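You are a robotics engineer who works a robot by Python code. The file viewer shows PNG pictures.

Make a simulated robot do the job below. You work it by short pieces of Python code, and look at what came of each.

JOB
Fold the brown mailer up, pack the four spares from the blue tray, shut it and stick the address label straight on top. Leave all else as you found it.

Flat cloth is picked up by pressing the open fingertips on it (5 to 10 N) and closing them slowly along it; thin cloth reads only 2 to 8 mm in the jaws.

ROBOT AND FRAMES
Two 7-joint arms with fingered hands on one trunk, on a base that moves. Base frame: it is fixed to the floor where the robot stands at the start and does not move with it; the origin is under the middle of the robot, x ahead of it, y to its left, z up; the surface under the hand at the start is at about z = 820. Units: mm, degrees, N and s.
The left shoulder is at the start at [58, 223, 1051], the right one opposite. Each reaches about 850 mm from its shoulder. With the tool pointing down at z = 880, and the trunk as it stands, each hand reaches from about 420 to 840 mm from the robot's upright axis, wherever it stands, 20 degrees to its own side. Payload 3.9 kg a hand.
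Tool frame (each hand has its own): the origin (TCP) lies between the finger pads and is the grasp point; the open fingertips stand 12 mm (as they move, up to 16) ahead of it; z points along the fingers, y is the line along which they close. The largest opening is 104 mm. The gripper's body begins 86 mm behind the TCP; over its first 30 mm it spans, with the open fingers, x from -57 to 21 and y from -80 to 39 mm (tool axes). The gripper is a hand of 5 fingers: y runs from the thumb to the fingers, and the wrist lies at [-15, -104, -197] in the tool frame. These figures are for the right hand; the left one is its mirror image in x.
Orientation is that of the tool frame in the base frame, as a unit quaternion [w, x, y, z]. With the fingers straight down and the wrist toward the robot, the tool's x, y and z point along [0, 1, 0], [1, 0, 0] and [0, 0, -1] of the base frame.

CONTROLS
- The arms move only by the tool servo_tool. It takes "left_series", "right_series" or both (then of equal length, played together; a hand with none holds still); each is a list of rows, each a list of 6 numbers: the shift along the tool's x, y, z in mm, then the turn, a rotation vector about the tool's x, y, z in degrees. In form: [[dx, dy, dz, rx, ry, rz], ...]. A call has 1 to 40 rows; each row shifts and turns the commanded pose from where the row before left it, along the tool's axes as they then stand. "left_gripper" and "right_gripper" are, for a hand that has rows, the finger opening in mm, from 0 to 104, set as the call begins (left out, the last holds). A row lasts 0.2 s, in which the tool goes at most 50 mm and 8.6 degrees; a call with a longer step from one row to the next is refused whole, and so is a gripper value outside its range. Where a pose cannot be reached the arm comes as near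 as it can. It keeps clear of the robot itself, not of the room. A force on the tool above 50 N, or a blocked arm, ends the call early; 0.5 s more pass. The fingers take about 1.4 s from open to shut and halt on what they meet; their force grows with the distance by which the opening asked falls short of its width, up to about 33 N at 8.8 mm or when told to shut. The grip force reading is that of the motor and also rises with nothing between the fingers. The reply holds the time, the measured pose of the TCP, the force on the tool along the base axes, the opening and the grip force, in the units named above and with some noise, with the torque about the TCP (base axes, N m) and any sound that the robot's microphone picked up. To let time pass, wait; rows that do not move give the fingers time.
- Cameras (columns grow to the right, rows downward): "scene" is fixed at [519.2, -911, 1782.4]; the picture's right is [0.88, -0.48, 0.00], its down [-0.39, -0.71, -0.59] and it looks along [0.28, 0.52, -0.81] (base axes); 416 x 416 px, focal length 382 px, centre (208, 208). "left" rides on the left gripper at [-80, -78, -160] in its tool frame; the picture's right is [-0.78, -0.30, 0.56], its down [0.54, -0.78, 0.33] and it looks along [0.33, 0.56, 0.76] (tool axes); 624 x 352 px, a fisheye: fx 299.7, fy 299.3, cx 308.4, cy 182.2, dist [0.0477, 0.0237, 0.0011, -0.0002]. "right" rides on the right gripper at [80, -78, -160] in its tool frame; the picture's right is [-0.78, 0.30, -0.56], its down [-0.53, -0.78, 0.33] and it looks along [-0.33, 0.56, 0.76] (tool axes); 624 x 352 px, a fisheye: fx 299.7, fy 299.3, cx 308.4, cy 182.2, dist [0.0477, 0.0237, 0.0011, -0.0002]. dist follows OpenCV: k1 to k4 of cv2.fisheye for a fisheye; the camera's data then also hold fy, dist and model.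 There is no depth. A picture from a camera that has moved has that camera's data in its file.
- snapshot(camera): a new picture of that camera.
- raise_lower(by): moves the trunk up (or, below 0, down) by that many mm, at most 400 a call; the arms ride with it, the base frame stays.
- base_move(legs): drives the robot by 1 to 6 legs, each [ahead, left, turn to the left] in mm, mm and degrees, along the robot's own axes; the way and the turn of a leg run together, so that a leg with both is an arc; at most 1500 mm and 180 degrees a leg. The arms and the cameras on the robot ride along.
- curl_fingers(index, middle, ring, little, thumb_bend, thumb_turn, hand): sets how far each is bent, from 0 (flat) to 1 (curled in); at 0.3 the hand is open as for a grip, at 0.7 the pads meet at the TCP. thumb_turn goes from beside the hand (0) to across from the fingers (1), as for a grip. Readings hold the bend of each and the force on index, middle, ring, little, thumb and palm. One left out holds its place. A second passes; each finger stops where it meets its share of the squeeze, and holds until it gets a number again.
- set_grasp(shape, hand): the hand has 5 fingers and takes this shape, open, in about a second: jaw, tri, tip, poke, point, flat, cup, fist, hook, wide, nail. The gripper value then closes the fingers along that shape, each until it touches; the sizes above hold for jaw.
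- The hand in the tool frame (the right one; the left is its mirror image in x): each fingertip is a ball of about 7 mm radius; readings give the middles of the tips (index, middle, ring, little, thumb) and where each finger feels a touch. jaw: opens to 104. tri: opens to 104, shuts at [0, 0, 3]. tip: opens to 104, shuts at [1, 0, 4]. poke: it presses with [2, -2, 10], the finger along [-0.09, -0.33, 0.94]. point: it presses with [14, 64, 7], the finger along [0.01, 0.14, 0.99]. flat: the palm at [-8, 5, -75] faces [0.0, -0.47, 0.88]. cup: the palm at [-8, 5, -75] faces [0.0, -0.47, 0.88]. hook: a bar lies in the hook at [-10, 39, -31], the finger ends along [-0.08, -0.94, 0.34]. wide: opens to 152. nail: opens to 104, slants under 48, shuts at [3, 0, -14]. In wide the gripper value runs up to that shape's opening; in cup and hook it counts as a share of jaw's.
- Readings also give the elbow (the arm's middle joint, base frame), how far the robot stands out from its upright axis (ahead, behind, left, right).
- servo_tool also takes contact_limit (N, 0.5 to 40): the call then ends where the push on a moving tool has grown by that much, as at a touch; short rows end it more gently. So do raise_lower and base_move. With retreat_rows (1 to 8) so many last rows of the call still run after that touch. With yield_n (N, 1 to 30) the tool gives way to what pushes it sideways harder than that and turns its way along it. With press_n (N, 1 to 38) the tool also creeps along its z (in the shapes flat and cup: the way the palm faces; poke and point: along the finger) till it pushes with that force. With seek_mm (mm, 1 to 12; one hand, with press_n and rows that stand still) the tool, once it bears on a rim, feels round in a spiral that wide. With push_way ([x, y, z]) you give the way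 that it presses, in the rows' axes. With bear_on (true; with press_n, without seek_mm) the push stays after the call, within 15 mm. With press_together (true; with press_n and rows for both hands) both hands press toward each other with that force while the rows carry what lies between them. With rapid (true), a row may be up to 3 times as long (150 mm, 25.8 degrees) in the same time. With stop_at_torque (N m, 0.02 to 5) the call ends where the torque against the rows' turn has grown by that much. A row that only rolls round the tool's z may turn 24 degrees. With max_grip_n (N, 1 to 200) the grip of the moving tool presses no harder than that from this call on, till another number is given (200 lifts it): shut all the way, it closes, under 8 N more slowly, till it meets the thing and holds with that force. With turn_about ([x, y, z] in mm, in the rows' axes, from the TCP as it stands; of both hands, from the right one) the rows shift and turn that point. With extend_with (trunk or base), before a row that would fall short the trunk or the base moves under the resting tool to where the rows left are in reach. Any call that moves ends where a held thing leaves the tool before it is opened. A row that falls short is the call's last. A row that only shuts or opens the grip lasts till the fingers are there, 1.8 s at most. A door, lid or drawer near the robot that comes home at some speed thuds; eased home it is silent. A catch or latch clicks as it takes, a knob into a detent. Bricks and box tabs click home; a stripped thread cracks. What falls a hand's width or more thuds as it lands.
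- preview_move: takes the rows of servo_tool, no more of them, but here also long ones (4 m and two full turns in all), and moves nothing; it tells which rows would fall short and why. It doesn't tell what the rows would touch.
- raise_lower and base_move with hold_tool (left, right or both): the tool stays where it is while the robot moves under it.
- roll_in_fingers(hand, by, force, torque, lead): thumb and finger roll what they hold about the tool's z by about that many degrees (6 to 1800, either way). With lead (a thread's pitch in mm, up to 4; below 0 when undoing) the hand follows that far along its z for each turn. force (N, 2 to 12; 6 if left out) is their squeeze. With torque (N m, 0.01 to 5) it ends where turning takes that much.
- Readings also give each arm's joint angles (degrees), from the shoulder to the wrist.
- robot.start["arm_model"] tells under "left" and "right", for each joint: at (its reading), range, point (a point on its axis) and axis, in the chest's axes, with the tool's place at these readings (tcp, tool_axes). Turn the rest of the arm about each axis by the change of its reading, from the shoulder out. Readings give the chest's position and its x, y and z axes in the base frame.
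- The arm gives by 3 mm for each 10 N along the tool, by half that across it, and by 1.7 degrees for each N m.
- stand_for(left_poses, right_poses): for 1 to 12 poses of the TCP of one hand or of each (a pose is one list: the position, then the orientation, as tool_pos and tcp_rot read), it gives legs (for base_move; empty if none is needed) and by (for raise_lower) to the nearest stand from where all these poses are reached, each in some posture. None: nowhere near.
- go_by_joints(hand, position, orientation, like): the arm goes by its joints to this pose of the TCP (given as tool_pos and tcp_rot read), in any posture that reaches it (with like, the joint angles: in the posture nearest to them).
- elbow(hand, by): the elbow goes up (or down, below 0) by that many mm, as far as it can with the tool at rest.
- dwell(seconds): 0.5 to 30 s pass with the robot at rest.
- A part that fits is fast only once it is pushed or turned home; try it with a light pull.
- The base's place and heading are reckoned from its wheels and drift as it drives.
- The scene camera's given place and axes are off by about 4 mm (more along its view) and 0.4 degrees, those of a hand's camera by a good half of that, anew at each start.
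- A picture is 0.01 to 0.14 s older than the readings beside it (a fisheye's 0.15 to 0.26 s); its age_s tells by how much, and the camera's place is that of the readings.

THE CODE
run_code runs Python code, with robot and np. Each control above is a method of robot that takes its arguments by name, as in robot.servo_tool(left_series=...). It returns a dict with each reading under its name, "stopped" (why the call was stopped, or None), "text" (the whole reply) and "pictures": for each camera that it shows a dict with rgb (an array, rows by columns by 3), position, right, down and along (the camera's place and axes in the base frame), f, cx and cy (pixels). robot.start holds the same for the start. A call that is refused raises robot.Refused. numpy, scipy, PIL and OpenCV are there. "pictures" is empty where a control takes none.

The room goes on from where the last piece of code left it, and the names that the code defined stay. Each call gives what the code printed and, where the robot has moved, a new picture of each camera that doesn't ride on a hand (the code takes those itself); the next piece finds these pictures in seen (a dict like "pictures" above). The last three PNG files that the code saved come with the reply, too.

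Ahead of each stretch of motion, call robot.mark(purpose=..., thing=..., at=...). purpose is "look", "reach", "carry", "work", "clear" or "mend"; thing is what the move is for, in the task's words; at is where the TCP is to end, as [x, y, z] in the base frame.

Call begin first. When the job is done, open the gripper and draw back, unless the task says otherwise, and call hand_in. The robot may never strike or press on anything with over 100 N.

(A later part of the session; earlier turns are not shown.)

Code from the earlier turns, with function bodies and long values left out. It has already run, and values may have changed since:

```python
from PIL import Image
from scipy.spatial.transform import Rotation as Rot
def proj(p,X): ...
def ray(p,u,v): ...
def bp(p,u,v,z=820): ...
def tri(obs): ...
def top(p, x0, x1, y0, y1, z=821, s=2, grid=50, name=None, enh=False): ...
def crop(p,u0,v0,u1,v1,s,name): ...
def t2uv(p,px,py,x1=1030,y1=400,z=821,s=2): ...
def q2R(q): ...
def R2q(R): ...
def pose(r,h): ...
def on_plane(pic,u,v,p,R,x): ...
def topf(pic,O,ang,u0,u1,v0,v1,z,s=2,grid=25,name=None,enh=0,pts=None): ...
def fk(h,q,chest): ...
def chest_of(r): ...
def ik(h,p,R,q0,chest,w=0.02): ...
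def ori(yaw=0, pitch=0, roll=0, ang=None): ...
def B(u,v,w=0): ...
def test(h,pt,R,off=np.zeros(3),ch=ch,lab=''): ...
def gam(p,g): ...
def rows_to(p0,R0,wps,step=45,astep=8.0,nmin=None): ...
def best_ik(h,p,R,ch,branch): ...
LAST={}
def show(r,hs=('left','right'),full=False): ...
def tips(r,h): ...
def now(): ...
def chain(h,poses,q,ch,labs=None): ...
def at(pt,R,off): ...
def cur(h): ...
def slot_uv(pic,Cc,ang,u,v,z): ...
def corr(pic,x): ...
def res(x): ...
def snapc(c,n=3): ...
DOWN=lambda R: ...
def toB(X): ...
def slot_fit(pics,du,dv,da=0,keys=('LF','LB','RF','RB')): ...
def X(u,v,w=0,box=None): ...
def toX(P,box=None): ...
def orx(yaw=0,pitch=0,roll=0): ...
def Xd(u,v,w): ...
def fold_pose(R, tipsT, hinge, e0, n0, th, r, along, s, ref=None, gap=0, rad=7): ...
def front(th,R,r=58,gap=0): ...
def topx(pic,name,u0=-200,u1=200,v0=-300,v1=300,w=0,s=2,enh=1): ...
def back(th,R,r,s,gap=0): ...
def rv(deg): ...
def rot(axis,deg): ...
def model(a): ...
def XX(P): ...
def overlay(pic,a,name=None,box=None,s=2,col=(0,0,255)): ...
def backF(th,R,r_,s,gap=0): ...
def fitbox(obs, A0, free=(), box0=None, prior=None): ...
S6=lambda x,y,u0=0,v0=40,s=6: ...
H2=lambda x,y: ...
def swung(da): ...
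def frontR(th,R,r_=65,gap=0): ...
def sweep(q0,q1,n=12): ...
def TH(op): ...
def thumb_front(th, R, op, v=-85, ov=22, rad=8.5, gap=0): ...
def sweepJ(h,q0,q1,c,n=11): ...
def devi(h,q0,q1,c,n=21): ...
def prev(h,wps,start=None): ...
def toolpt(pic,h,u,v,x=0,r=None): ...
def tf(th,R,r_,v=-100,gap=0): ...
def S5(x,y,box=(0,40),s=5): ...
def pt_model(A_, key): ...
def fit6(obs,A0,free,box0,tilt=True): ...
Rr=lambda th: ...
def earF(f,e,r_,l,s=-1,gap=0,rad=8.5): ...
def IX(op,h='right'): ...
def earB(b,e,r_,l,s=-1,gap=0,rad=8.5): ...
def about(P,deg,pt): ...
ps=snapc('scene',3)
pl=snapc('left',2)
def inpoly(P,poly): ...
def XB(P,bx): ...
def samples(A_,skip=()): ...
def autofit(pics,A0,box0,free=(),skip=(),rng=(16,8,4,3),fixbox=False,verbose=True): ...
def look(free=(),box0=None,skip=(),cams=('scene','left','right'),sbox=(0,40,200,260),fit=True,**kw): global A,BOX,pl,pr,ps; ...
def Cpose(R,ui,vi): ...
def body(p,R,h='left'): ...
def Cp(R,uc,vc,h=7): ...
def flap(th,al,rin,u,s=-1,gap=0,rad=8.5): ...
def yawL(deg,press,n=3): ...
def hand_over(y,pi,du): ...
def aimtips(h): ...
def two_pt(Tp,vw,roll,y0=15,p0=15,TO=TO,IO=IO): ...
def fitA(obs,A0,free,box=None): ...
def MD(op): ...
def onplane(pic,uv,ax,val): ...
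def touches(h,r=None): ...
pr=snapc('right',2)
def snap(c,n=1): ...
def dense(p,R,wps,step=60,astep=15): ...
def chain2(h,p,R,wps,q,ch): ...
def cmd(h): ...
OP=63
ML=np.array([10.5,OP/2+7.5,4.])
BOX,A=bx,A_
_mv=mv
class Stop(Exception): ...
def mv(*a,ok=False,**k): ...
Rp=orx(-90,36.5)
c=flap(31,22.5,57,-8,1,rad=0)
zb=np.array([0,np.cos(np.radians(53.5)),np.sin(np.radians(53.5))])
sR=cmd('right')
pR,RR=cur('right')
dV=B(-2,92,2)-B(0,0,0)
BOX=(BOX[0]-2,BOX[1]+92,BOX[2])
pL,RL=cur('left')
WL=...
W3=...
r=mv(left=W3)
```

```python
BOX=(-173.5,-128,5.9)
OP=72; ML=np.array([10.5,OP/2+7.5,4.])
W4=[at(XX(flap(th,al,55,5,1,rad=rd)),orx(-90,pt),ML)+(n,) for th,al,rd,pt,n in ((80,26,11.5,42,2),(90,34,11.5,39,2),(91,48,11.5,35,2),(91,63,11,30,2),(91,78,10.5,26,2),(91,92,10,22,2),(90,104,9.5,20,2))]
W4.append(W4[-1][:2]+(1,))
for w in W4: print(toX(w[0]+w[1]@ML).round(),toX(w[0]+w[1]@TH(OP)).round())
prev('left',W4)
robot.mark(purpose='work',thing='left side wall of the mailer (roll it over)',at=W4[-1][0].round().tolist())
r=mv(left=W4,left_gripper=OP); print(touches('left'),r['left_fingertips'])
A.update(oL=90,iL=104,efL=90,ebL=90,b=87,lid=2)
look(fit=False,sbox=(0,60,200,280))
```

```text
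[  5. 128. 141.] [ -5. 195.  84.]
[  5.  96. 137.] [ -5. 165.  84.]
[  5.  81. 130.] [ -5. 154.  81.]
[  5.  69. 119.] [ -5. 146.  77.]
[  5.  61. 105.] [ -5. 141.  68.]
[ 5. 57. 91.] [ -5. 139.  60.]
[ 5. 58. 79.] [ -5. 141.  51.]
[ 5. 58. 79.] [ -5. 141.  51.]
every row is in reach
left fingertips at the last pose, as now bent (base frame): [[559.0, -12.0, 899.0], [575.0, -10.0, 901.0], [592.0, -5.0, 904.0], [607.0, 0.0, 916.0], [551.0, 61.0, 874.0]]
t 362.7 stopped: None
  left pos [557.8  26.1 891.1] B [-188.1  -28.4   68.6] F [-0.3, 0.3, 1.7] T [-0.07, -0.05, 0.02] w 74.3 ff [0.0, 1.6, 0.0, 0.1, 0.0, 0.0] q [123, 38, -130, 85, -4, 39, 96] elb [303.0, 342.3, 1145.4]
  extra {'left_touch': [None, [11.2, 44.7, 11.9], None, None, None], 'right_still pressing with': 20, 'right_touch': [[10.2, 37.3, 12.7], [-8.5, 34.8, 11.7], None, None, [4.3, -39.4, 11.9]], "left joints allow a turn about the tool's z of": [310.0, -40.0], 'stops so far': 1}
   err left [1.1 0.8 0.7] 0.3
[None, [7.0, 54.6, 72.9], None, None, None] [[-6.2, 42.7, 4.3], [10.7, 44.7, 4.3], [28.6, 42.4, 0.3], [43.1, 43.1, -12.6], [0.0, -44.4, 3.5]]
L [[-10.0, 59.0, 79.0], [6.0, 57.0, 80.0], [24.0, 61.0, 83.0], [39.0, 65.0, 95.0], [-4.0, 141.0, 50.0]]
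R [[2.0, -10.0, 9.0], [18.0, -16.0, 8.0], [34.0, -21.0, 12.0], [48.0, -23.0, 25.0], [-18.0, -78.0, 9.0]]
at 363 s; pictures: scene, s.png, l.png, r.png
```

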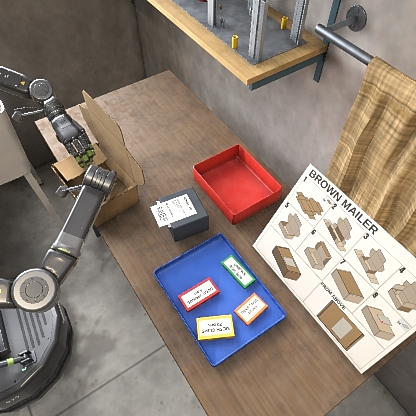

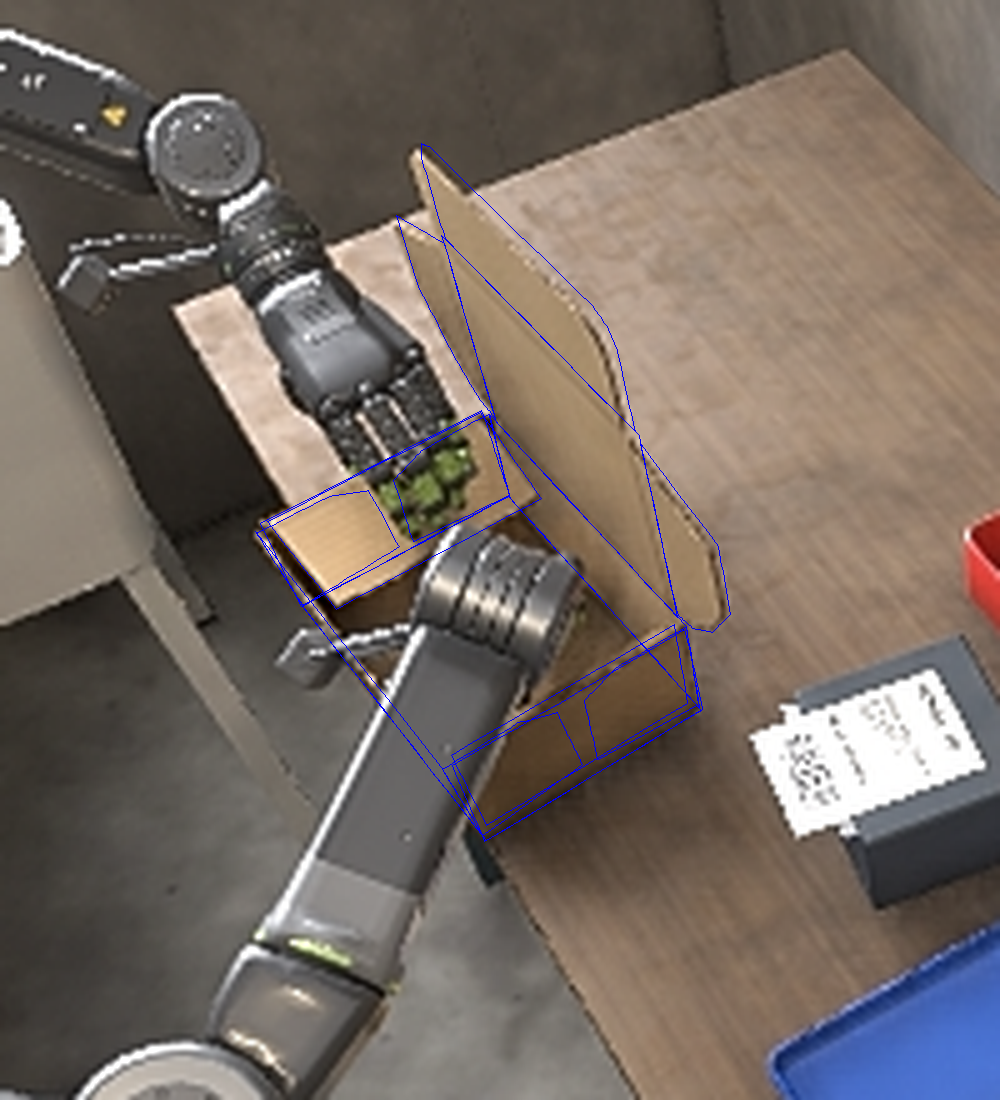

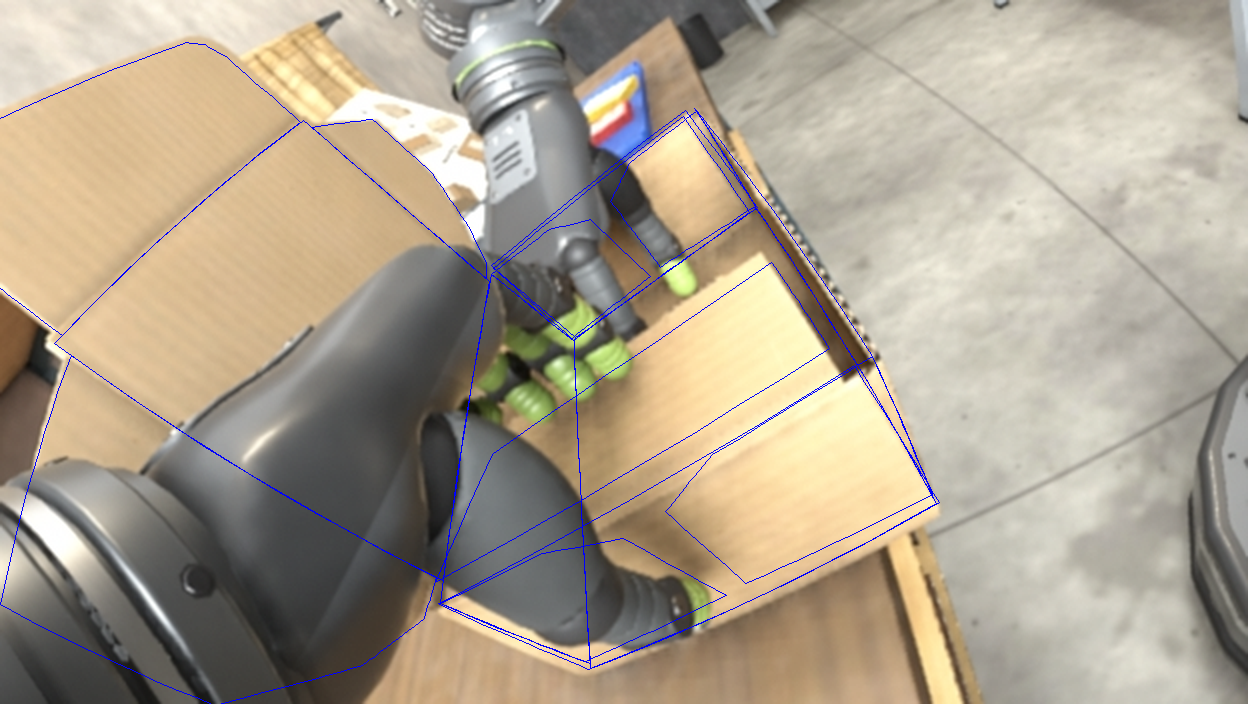

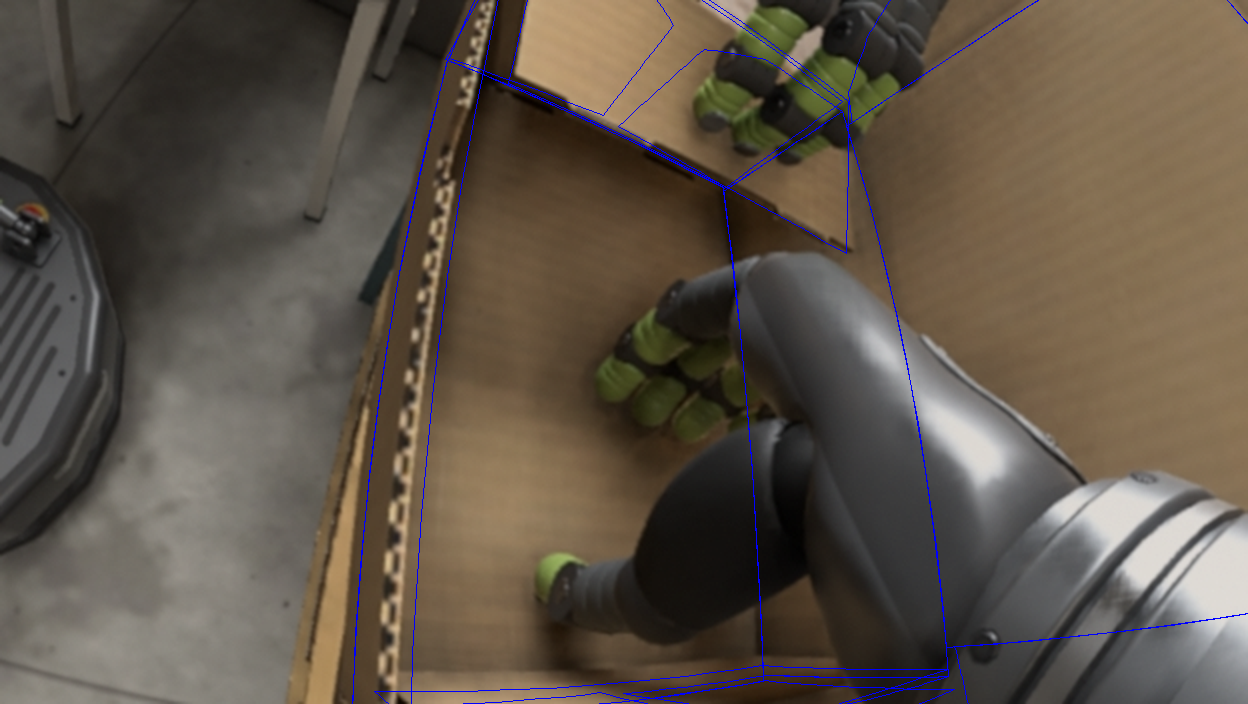

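```python
BOX,A=autofit([ps,pl,pr],A,BOX,free=('oL','iL','b','lid','f'),skip=('iR','efR','ebR','efL','ebL'),rng=(8,4,3))
MLc=np.array(LAST['r']['left_fingertips'][1])
W5=[at(XX(flap(90,al,54,5,1,rad=9)),orx(-90,pt),MLc)+(n,) for al,pt,n in ((114,17,3),(128,13,3))]
robot.mark(purpose='work',thing='left side wall of the mailer (press it home)',at=X(-5,116,35).round().tolist())
r=mv(left=W5,left_gripper=0,max_grip_n=20,ok=True); print(touches('left'),r['left_fingertips'])
print('L',toX(tips(LAST['r'],'left')).round().tolist(),toX(cur('left')[0]))
```

```text
box [-174.4 -122.     5.3] {'oL': 95.5, 'iL': 94.2, 'b': 86.2, 'lid': 4.4, 'f': 84.9} n [122, 93, 40] med res 0.53
t 364.4 stopped: None
  left pos [555.5  38.5 874. ] B [-189.3  -15.8   51.5] F [-0.5, -0.6, 2.8] T [-0.07, -0.07, -0.01] w 59.5 ff [0.1, 0.9, 2.0, 0.0, 0.0, 0.0] q [123, 38, -129, 85, -15, 41, 104] elb [304.6, 341.9, 1146.2]
  extra {'left_touch': [None, [11.2, 38.0, 7.3], [28.1, 33.2, 2.8], None, None], 'right_still pressing with': 20, 'right_touch': [None, [-7.0, 35.0, 12.4], None, None, [3.5, -40.4, 12.5]], "left joints allow a turn about the tool's z of": [310.0, -30.0], 'stops so far': 1}
   err left [ 1.1 -1.9  1.7] 0.2
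[None, [6.2, 68.4, 53.0], [23.1, 74.1, 56.4], None, None] [[-6.1, 43.5, 3.6], [11.6, 43.0, 4.1], [28.3, 36.8, -0.3], [43.0, 43.1, -11.6], [-0.5, -29.4, 3.4]]
L [[-11.0, 64.0, 58.0], [7.0, 64.0, 57.0], [23.0, 71.0, 60.0], [38.0, 68.0, 73.0], [-5.0, 135.0, 42.0]] [ -4.96534426 107.09325216  51.5       ]
at 364 s; pictures: scene
```

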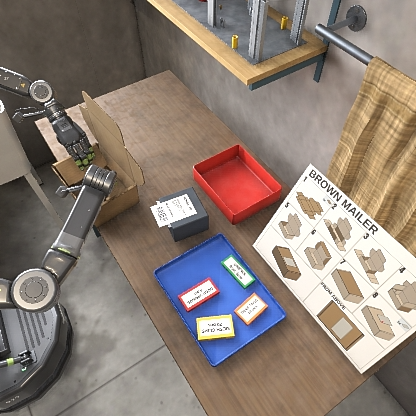

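```python
BOX=(-174.2,-125.5,5.6)
r=mv(left=[(X(-5,107,41),orx(-90,8),5),(X(-5,107,39),orx(-90,7),3)],ok=True); print(touches('left'),r['left_fingertips'])
print('L',toX(tips(LAST['r'],'left')).round().tolist(),toX(cur('left')[0]))
```

```text
t 368.5 stopped: None
  left pos [554.2  40.5 860.6] B [-190.4  -13.7   38.1] F [-1.0, 10.0, 8.1] T [0.08, 0.02, 0.02] w 42.3 ff [2.1, 0.2, 0.2, 0.0, 12.3, 0.0] q [124, 34, -130, 84, -22, 41, 112] elb [311.6, 324.6, 1154.2]
  extra {'left_touch': [[-7.4, 30.0, 6.7], None, [27.1, 27.5, 2.9], None, [-0.2, -8.2, 1.6]], 'right_still pressing with': 20, 'right_touch': [[10.3, 37.1, 12.0], [-7.9, 33.9, 11.9], None, None, [3.4, -40.5, 11.8]], "left joints allow a turn about the tool's z of": [310.0, -30.0], 'stops so far': 1}
   err left [-1.3  5.7 -0.9] 0.4
[[-12.6, 82.3, 34.9], None, [21.9, 85.3, 38.5], None, [-5.5, 120.8, 35.6]] [[-5.7, 35.2, 3.3], [10.8, 35.6, 2.9], [27.4, 33.8, 0.1], [43.0, 42.5, -11.7], [0.1, -13.2, 1.4]]
L [[-11.0, 77.0, 39.0], [6.0, 77.0, 39.0], [22.0, 79.0, 42.0], [38.0, 72.0, 55.0], [-5.0, 126.0, 35.0]] [ -5.25350674 112.85713194  38.1       ]
at 369 s; pictures: scene
```

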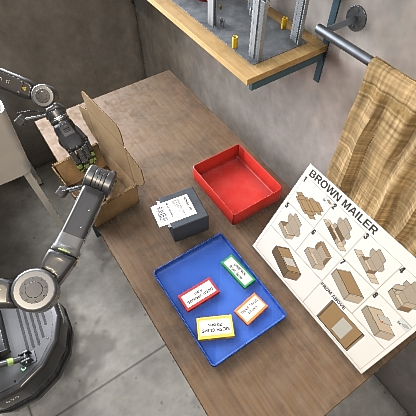

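```python
sL=cmd('left')
r=mv(left=[(X(-5,119,38),orx(-90,6),3),(X(-5,123,37),orx(-90,6),5)],start={'left':sL},ok=True); print(touches('left'),r['left_fingertips'])
print('L',toX(tips(LAST['r'],'left')).round().tolist(),toX(cur('left')[0]))
```

```text
cmd offset left [-1.3 -1.9 -2.1 -0.7  0.3  3.3]
t 372.0 stopped: None
  left pos [556.   46.2 860.2] B [-188.1   -8.2   37.7] F [-1.3, 0.4, -0.8] T [0.0, 0.01, -0.03] w 23.6 ff [7.7, 2.6, 1.0, 0.0, 12.8, 0.0] q [123, 34, -130, 82, -22, 45, 109] elb [315.7, 324.8, 1153.6]
  extra {'left_touch': [[-6.5, 23.0, 4.5], [10.6, 21.9, 4.3], [26.5, 20.0, 1.0], None, [-1.7, 1.2, 2.2]], 'right_still pressing with': 20, 'right_touch': [[10.4, 37.3, 12.2], [-8.4, 35.5, 12.2], None, None, [4.8, -39.2, 12.3]], "left joints allow a turn about the tool's z of": [310.0, -30.0], 'stops so far': 1}
   err left [ 3.4 -4.3  0.7] 3.4
[[-10.3, 95.2, 35.4], [6.9, 95.3, 35.5], [22.9, 96.6, 38.7], None, [-4.2, 116.8, 35.6]] [[-4.6, 26.9, 2.7], [11.6, 27.0, 2.8], [27.3, 25.5, -0.7], [42.6, 26.5, -11.4], [-2.0, -3.4, 1.0]]
L [[-9.0, 91.0, 38.0], [8.0, 90.0, 38.0], [23.0, 91.0, 41.0], [39.0, 90.0, 52.0], [-4.0, 122.0, 36.0]] [ -2.42886965 118.1250941   37.7       ]
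at 372 s; pictures: scene
```

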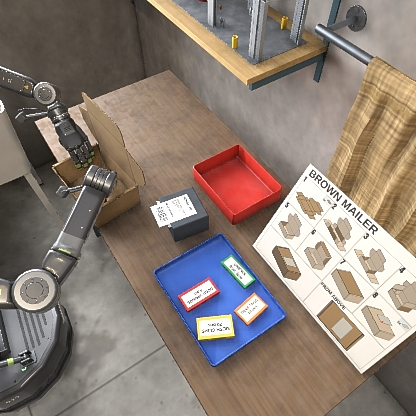

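```python
A.update(oL=92,iL=162)
look(free=('oL','b','lid','f'),skip=('iR','efR','ebR','efL','ebL','iL'),sbox=(20,80,180,240),rng=(6,4,3))
R=cur('left')[1]; print(np.degrees(Rot.from_matrix(orx(-90,6).T@R).as_rotvec()).round(1))
```

```text
box [-174.1 -134.     6. ] {'oL': 88.5, 'b': 86.2, 'lid': 5.3, 'f': 86.7} n [91, 58, 18] med res 0.49
L [[-7.0, 100.0, 38.0], [9.0, 99.0, 38.0], [25.0, 100.0, 41.0], [40.0, 99.0, 52.0], [-3.0, 130.0, 36.0]]
R [[3.0, -7.0, 9.0], [20.0, -11.0, 9.0], [36.0, -18.0, 13.0], [50.0, -20.0, 25.0], [-17.0, -71.0, 9.0]]
[ 0.5 -0.3  3.7]
at 372 s; pictures: s.png, l.png, r.png
```

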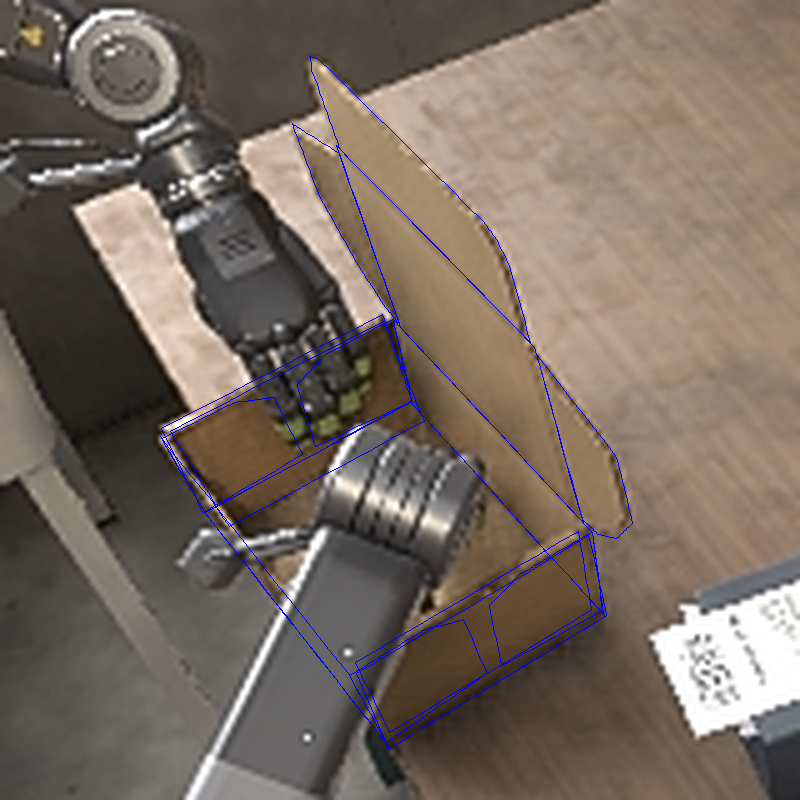

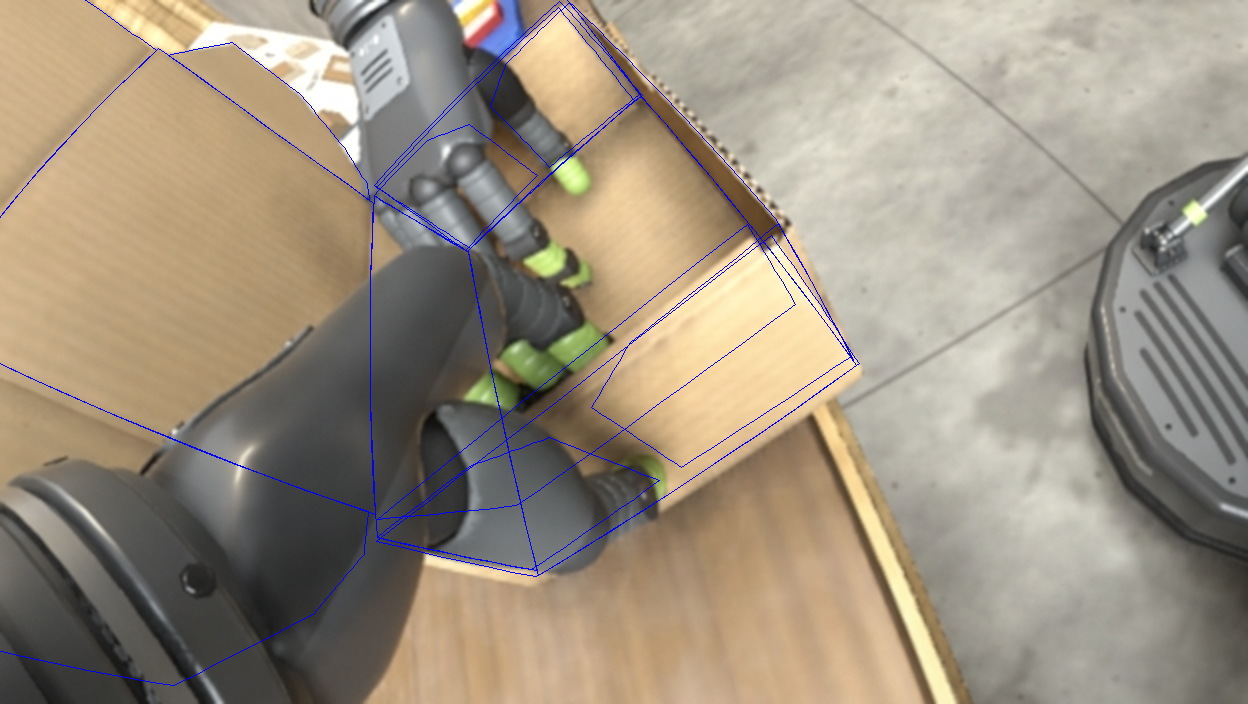

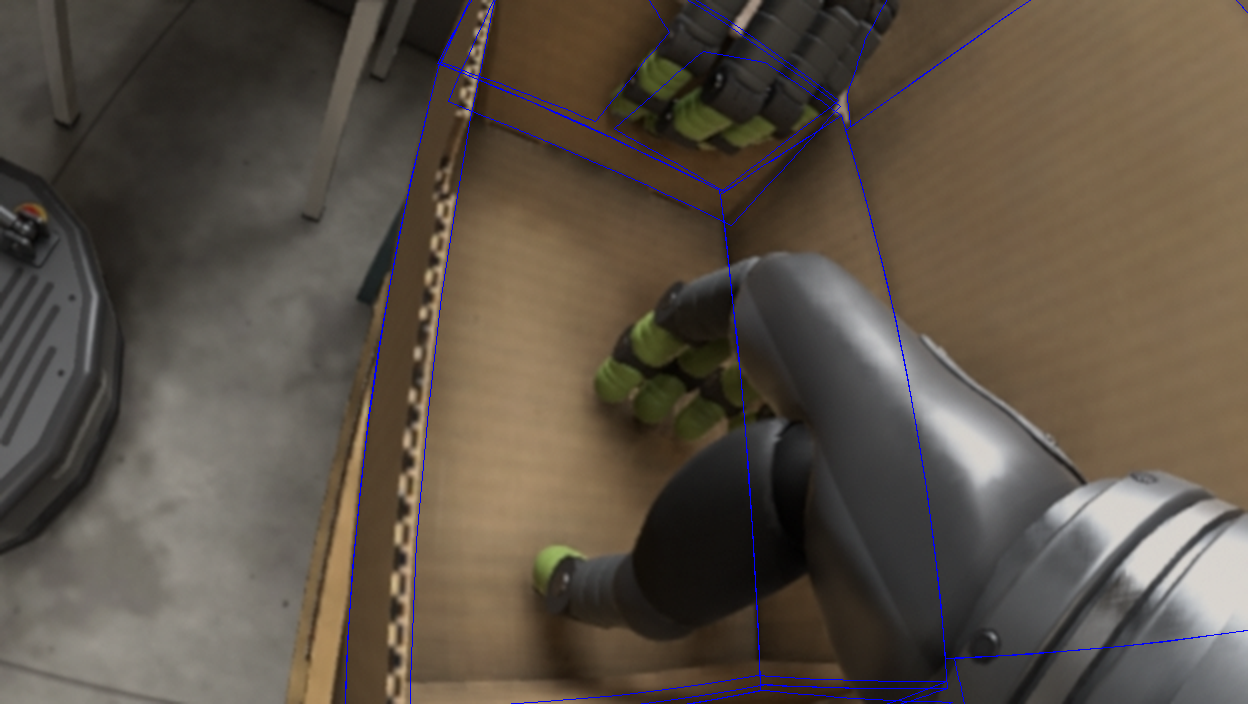

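```python
BOX=(-174.1,-130,5.9)
p0,R0=cur('left'); tc=np.array([-1.7,1.2,2.2]); pc=p0+R0@tc+Xd(0,4,0)
Rn=orx(-90,14)
r=mv(left=[(pc-Rn@tc,Rn,6),(pc-Rn@tc,Rn,2)],left_gripper=0,max_grip_n=200,ok=True); print(touches('left'),r['left_fingertips'])
print('L',toX(tips(LAST['r'],'left')).round().tolist(),toX(cur('left')[0]))
```

```text
t 374.1 stopped: None
  left pos [554.7  50.9 856.9] B [-189.    -3.4   34.4] F [-2.2, -2.6, 0.0] T [0.28, 0.07, -0.31] w 15.5 ff [14.0, 5.6, 3.5, 4.6, 25.5, 0.1] q [120, 40, -126, 85, -19, 42, 104] elb [299.0, 352.7, 1126.1]
  extra {'left_mean force': [-2.49, -2.49, 0.32], 'left_touch': [[-7.3, 17.0, 1.7], [11.4, 17.1, 1.0], [26.4, 17.3, -0.7], [47.0, 26.6, -37.3], [-1.3, 7.6, 0.8]], 'right_mean force': [0.96, 0.98, 18.68], 'right_still pressing with': 20, 'right_touch': [[10.1, 38.6, 11.7], [-8.1, 34.0, 11.2], None, None, [3.9, -39.8, 10.4]], "left joints allow a turn about the tool's z of": [310.0, -30.0], 'stops so far': 1}
   err left [-0.4  0.4 -3.1] 1.1
[[-9.4, 110.7, 36.6], [9.3, 110.5, 37.4], [24.3, 110.4, 39.1], [44.9, 109.5, 76.9], [-3.2, 119.9, 35.4]] [[-7.5, 20.5, 3.2], [11.0, 22.4, 2.1], [27.3, 22.8, -0.2], [42.9, 23.2, -11.2], [-1.0, 3.3, -0.7]]
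L [[-10.0, 107.0, 36.0], [9.0, 105.0, 38.0], [25.0, 105.0, 40.0], [41.0, 107.0, 51.0], [-3.0, 124.0, 36.0]] [ -1.82873801 127.48416289  34.4       ]
at 374 s; pictures: scene
```

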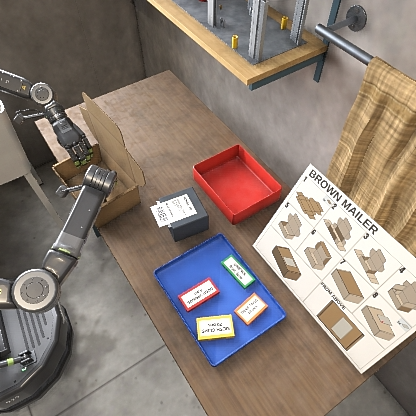

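```python
p0,R0=cur('left'); tc=np.array([-1.3,7.6,0.8]); pc=p0+R0@tc+Xd(0,0.5,0)
Rn=orx(-90,2)
r=mv(left=[(pc-Rn@tc,Rn,6),(pc-Rn@tc,Rn,2)],ok=True); print(touches('left'),r['left_fingertips'])
print('L',toX(tips(LAST['r'],'left')).round().tolist(),toX(cur('left')[0]))
A.update(oL=90,iL=180)
look(fit=False,sbox=(20,80,180,240))
Image.fromarray(pr['rgb']).crop((220,0,460,140)).resize((1200,700),Image.LANCZOS).save('r.png')
```

```text
t 376.2 stopped: None
  left pos [554.1  51.  860.4] B [-189.6   -3.2   37.9] F [-1.2, -3.8, -0.3] T [0.06, 0.06, -0.15] w 15.6 ff [13.2, 6.8, 4.0, 1.6, 22.0, 0.0] q [123, 35, -129, 84, -29, 43, 117] elb [309.6, 327.8, 1150.4]
  extra {'left_mean force': [-1.54, -3.82, -0.21], 'left_touch': [[-6.0, 16.1, 1.3], [10.2, 16.3, 2.1], [27.6, 17.1, -1.2], [43.2, 17.0, -13.1], [-1.6, 6.3, 1.2]], 'right_mean force': [0.17, 0.63, 19.98], 'right_still pressing with': 20, 'right_touch': [[9.6, 36.1, 11.0], [-6.9, 33.0, 11.7], None, None, [4.2, -36.2, 10.7]], "left joints allow a turn about the tool's z of": [310.0, -30.0], 'stops so far': 1}
   err left [-0.4 -0.4  2. ] 1.1
[[-8.4, 111.5, 37.5], [7.8, 111.3, 36.7], [25.3, 110.8, 40.0], [40.9, 111.6, 51.8], [-4.0, 121.3, 37.0]] [[-6.1, 19.7, 2.5], [9.7, 20.7, 1.5], [26.7, 21.6, -0.3], [41.4, 22.7, -12.4], [-0.6, 2.2, 1.1]]
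L [[-8.0, 108.0, 36.0], [7.0, 107.0, 38.0], [24.0, 106.0, 39.0], [39.0, 106.0, 51.0], [-3.0, 125.0, 37.0]] [ -2.39872887 127.69655503  37.9       ]
L [[-8.0, 108.0, 36.0], [7.0, 107.0, 38.0], [24.0, 106.0, 39.0], [39.0, 106.0, 51.0], [-3.0, 125.0, 37.0]]
R [[2.0, -9.0, 8.0], [17.0, -16.0, 9.0], [33.0, -21.0, 12.0], [47.0, -22.0, 25.0], [-18.0, -72.0, 9.0]]
at 376 s; pictures: scene, s.png, l.png, r.png
```

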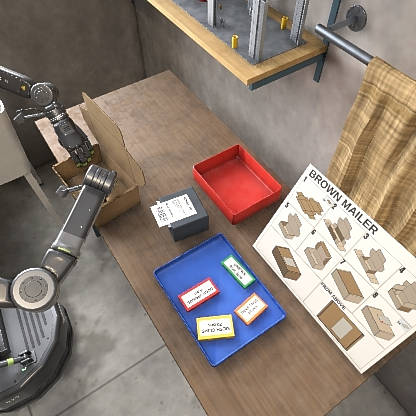

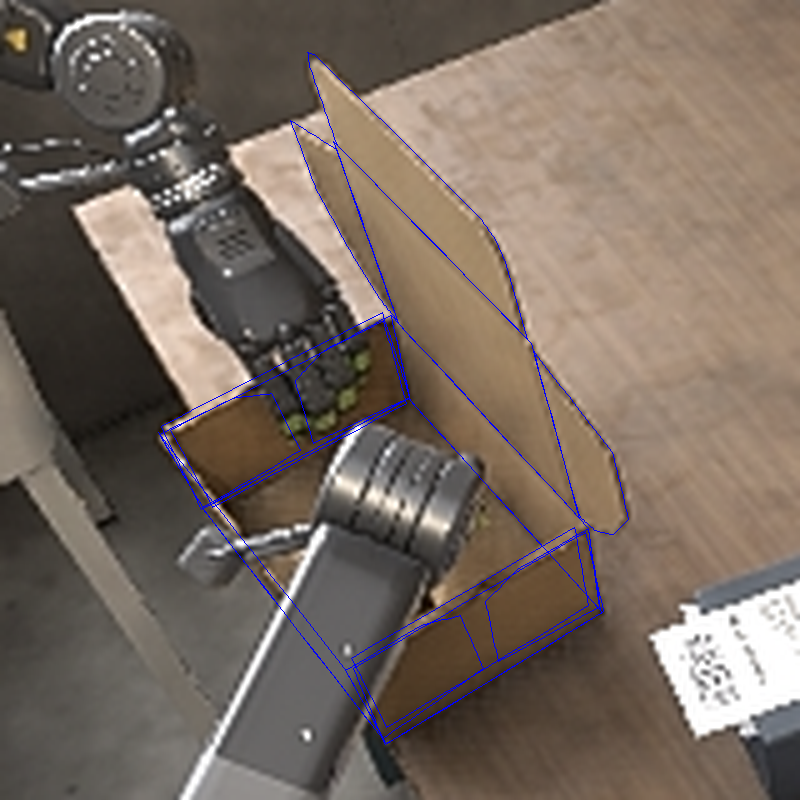

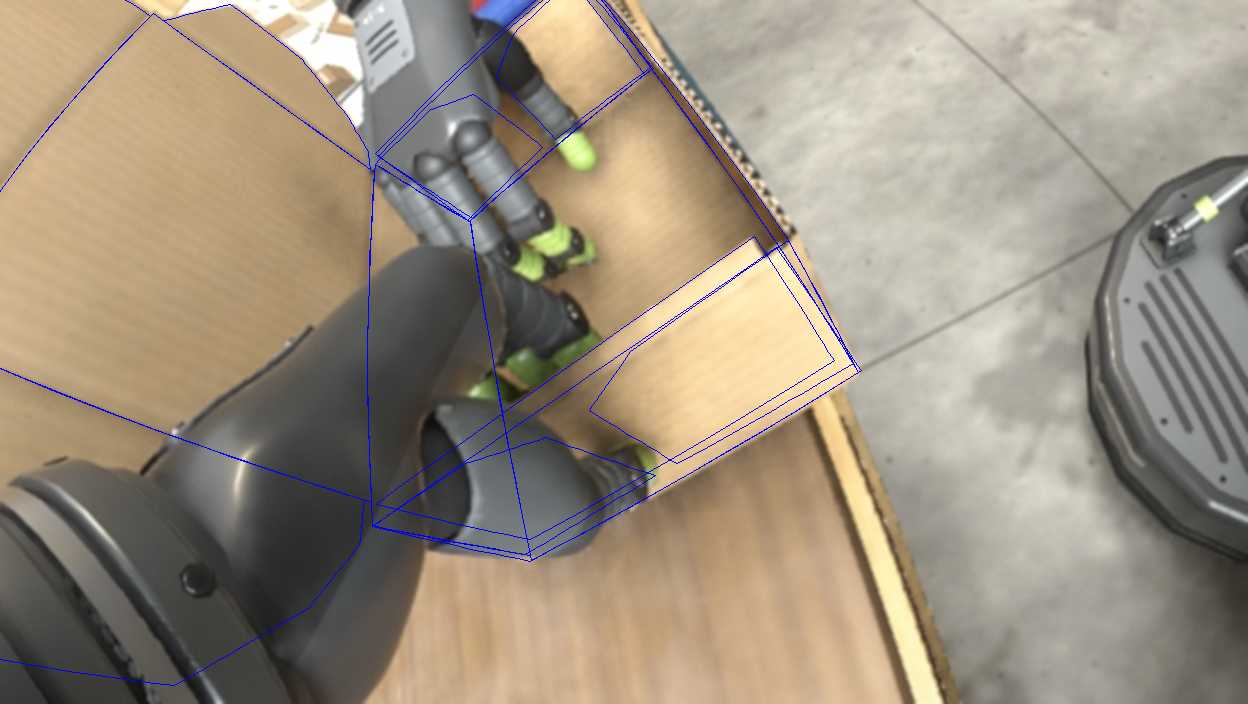

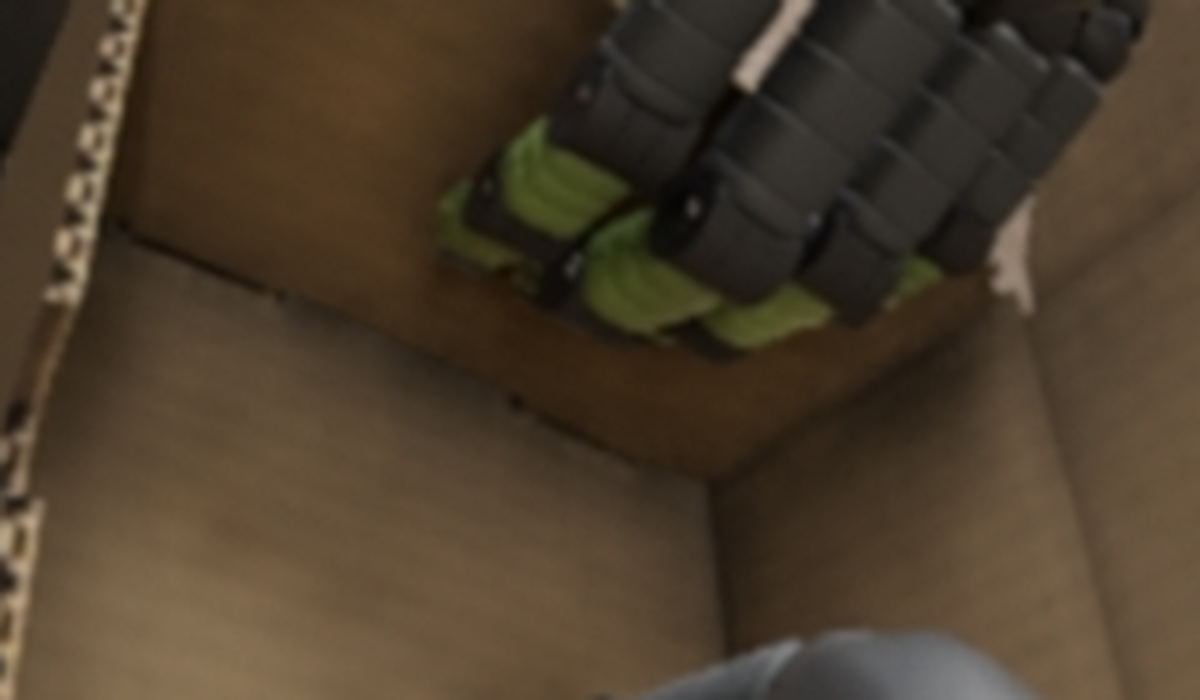

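```python
robot.mark(purpose='clear',thing='left side wall of the mailer',at=X(-3,117,38).round().tolist())
p0,R0=cur('left')
r=mv(left=[(p0+Xd(0,-3,0),R0,2),(p0+Xd(0,-11,0),R0,3)],left_gripper=34,ok=True); print(touches('left'),r['left_fingertips'])
look(fit=False,sbox=(20,80,180,240))
Image.fromarray(pr['rgb']).crop((220,0,460,140)).resize((1200,700),Image.LANCZOS).save('r.png')
```

```text
t 378.6 stopped: None
  left pos [556.8  41.5 861.1] B [-187.8  -12.9   38.6] F [-2.2, -0.6, -0.6] T [0.02, 0.0, 0.0] w 34.5 ff [0.0, 0.1, 0.0, 0.1, 0.0, 0.0] q [123, 34, -129, 84, -29, 42, 118] elb [312.4, 322.0, 1158.0]
  extra {'right_still pressing with': 20, 'right_touch': [[9.8, 36.4, 11.6], None, None, None, [3.5, -36.9, 10.9]], "left joints allow a turn about the tool's z of": [310.0, -30.0], 'stops so far': 1}
   err left [0.6 1.3 0.7] 0.5
[] [[-6.1, 23.8, 4.0], [10.4, 24.5, 4.3], [28.7, 24.0, 0.4], [42.0, 26.6, -12.9], [-0.8, -24.8, 3.1]]
L [[-7.0, 94.0, 36.0], [9.0, 93.0, 36.0], [27.0, 94.0, 39.0], [41.0, 92.0, 53.0], [-3.0, 142.0, 34.0]]
R [[3.0, -9.0, 6.0], [19.0, -14.0, 8.0], [35.0, -20.0, 11.0], [48.0, -22.0, 23.0], [-17.0, -73.0, 9.0]]
at 379 s; pictures: scene, s.png, l.png, r.png
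```

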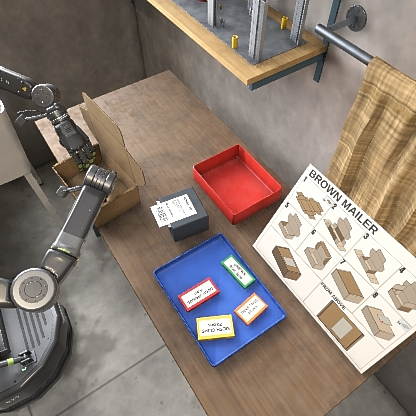

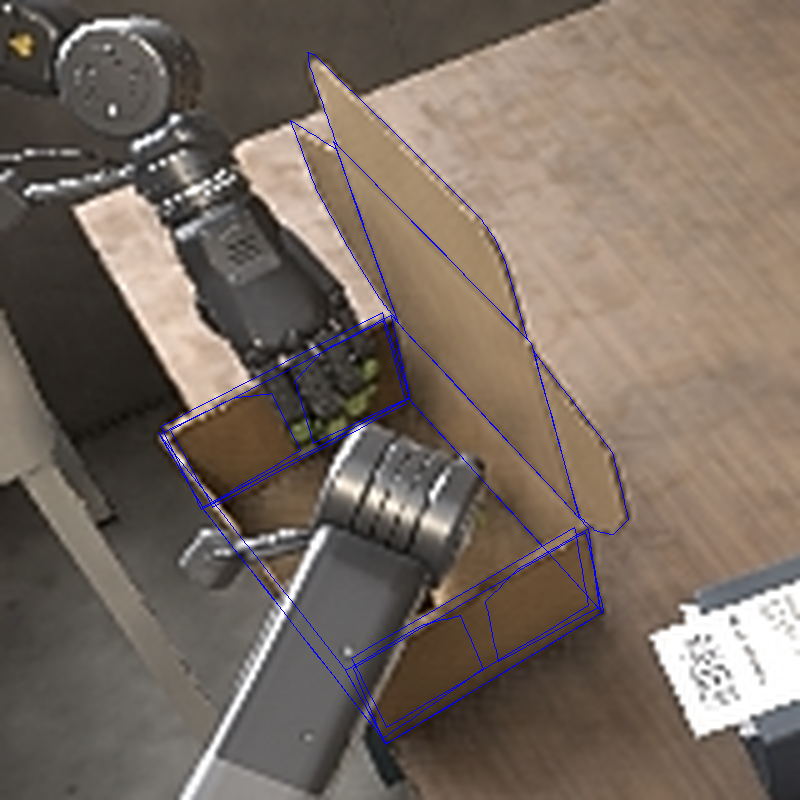

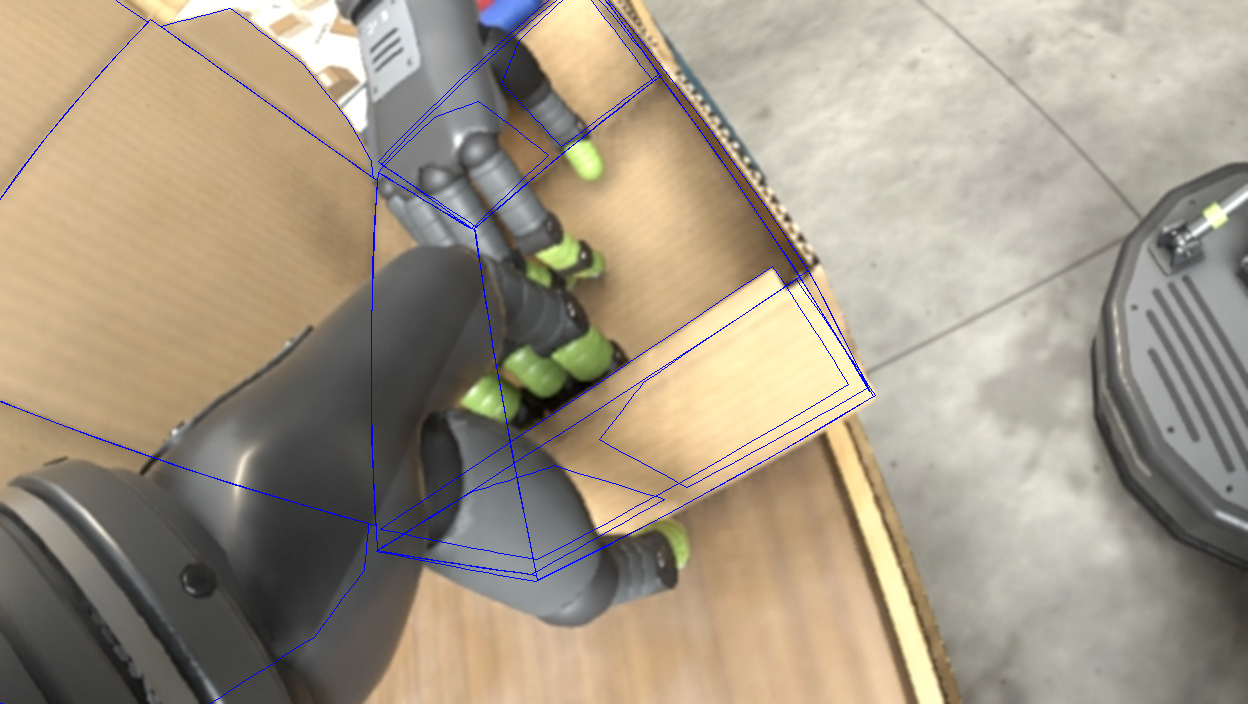

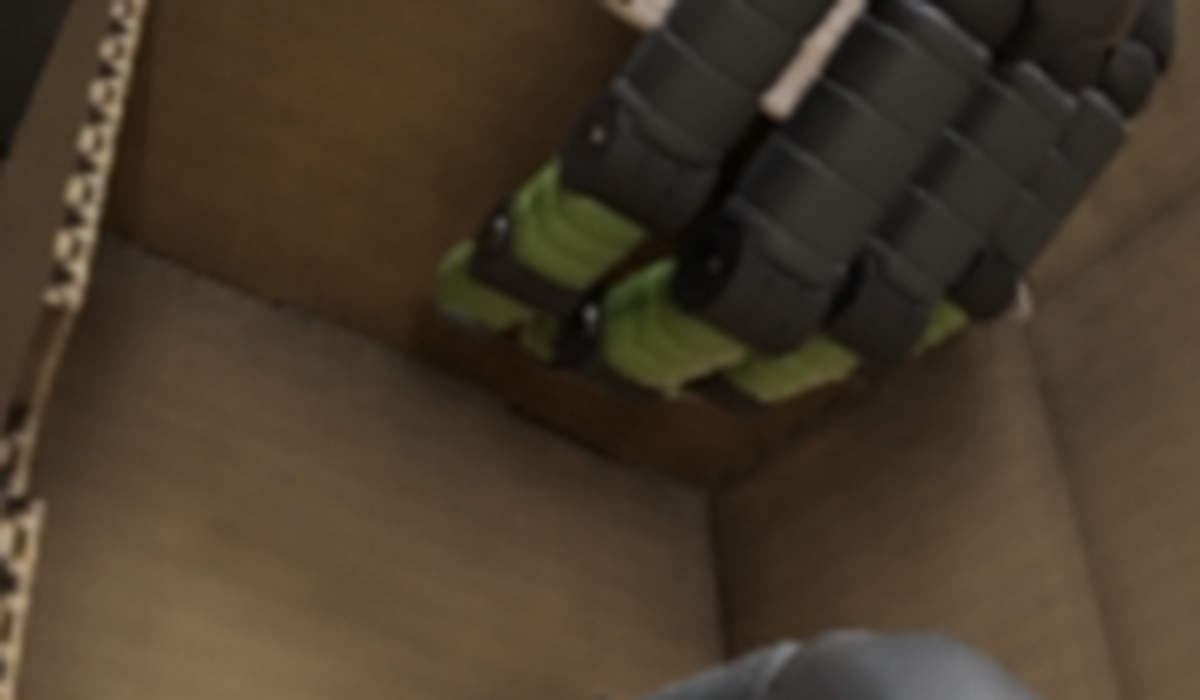

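```python
M34=np.array([10.5,24.5,4.])
WL=[(X(-3,117,70),orx(-90,2),1),(X(-5,119,98),orx(-90,-4),2),at(X(0,114.5,95),orx(-90,-10),M34)+(2,)]
robot.mark(purpose='reach',thing='top of the left side wall',at=WL[-1][0].round().tolist())
prev('left',WL)
r=mv(left=WL); print(touches('left'))
print('L',toX(tips(LAST['r'],'left')).round().tolist(), r.get('heard'))
```

```text
every row is in reach
left fingertips at the last pose, as now bent (base frame): [[542.0, 36.0, 918.0], [559.0, 39.0, 918.0], [576.0, 41.0, 922.0], [591.0, 39.0, 934.0], [539.0, 84.0, 928.0]]
t 380.7 stopped: None
  left pos [543.1  58.9 926.2] B [-199.9    5.6  103.7] F [0.3, 0.5, 1.1] T [0.01, -0.01, -0.02] w 34.5 ff [0.1, 0.1, 0.1, 0.0, 0.1, 0.0] q [132, 30, -127, 82, -39, 57, 132] elb [305.4, 302.3, 1198.8]
  extra {'right_still pressing with': 20, 'right_touch': [[10.3, 35.7, 12.0], None, None, None, [3.4, -35.4, 11.0]], "left joints allow a turn about the tool's z of": [70.0, -30.0], 'stops so far': 1}
   err left [-1.1 -0.6  0.5] 0.5
[]
L [[-18.0, 115.0, 95.0], [-1.0, 114.0, 95.0], [17.0, 114.0, 99.0], [30.0, 109.0, 112.0], [-13.0, 162.0, 105.0]] None
at 381 s; pictures: scene
```

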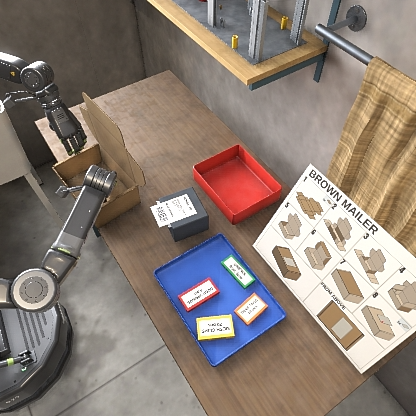

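```python
p,R=cur('left'); d=R.T@np.array([0,0,-3.])
robot.mark(purpose='work',thing='left side wall (seat its tabs)',at=(p+[0,0,-8]).round().tolist())
r=show(robot.servo_tool(left_series=[list(map(float,np.r_[d,0,0,0]))]*2+[[0.]*6]*6,press_n=12,push_way=DOWN(R)),['left']); print(touches('left'))
look(fit=False,sbox=(20,80,180,240))
Image.fromarray(pr['rgb']).crop((220,0,460,140)).resize((1200,700),Image.LANCZOS).save('r.png')
```

```text
t 382.7 stopped: None
  left pos [543.2  56.  917. ] B [-200.     2.7   94.5] F [0.4, 0.9, 12.4] T [-0.25, 0.04, -0.05] w 33.4 ff [10.0, 2.4, 0.1, 0.0, 0.0, 0.0] q [131, 30, -127, 82, -39, 56, 132] elb [302.7, 303.3, 1190.5]
  extra {'left_mean force': [-0.22, -1.13, 12.9], 'left_touch': [[-9.6, 22.6, 12.3], [7.3, 23.4, 11.9], None, None, None], 'right_mean force': [0.84, 0.57, 20.11], 'right_still pressing with': 20, 'right_touch': [[8.5, 37.2, 11.6], None, None, None, [4.0, -35.5, 11.6]], "left joints allow a turn about the tool's z of": [80.0, -30.0], 'heard': 'click, click', 'stops so far': 1}
[[-21.7, 114.4, 78.6], [-4.8, 113.6, 78.8], None, None, None]
L [[-18.0, 114.0, 87.0], [-2.0, 111.0, 86.0], [17.0, 111.0, 90.0], [30.0, 106.0, 103.0], [-13.0, 160.0, 96.0]]
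R [[2.0, -9.0, 9.0], [18.0, -14.0, 10.0], [34.0, -20.0, 13.0], [47.0, -22.0, 26.0], [-17.0, -72.0, 11.0]]
at 383 s; pictures: scene, s.png, l.png, r.png
```

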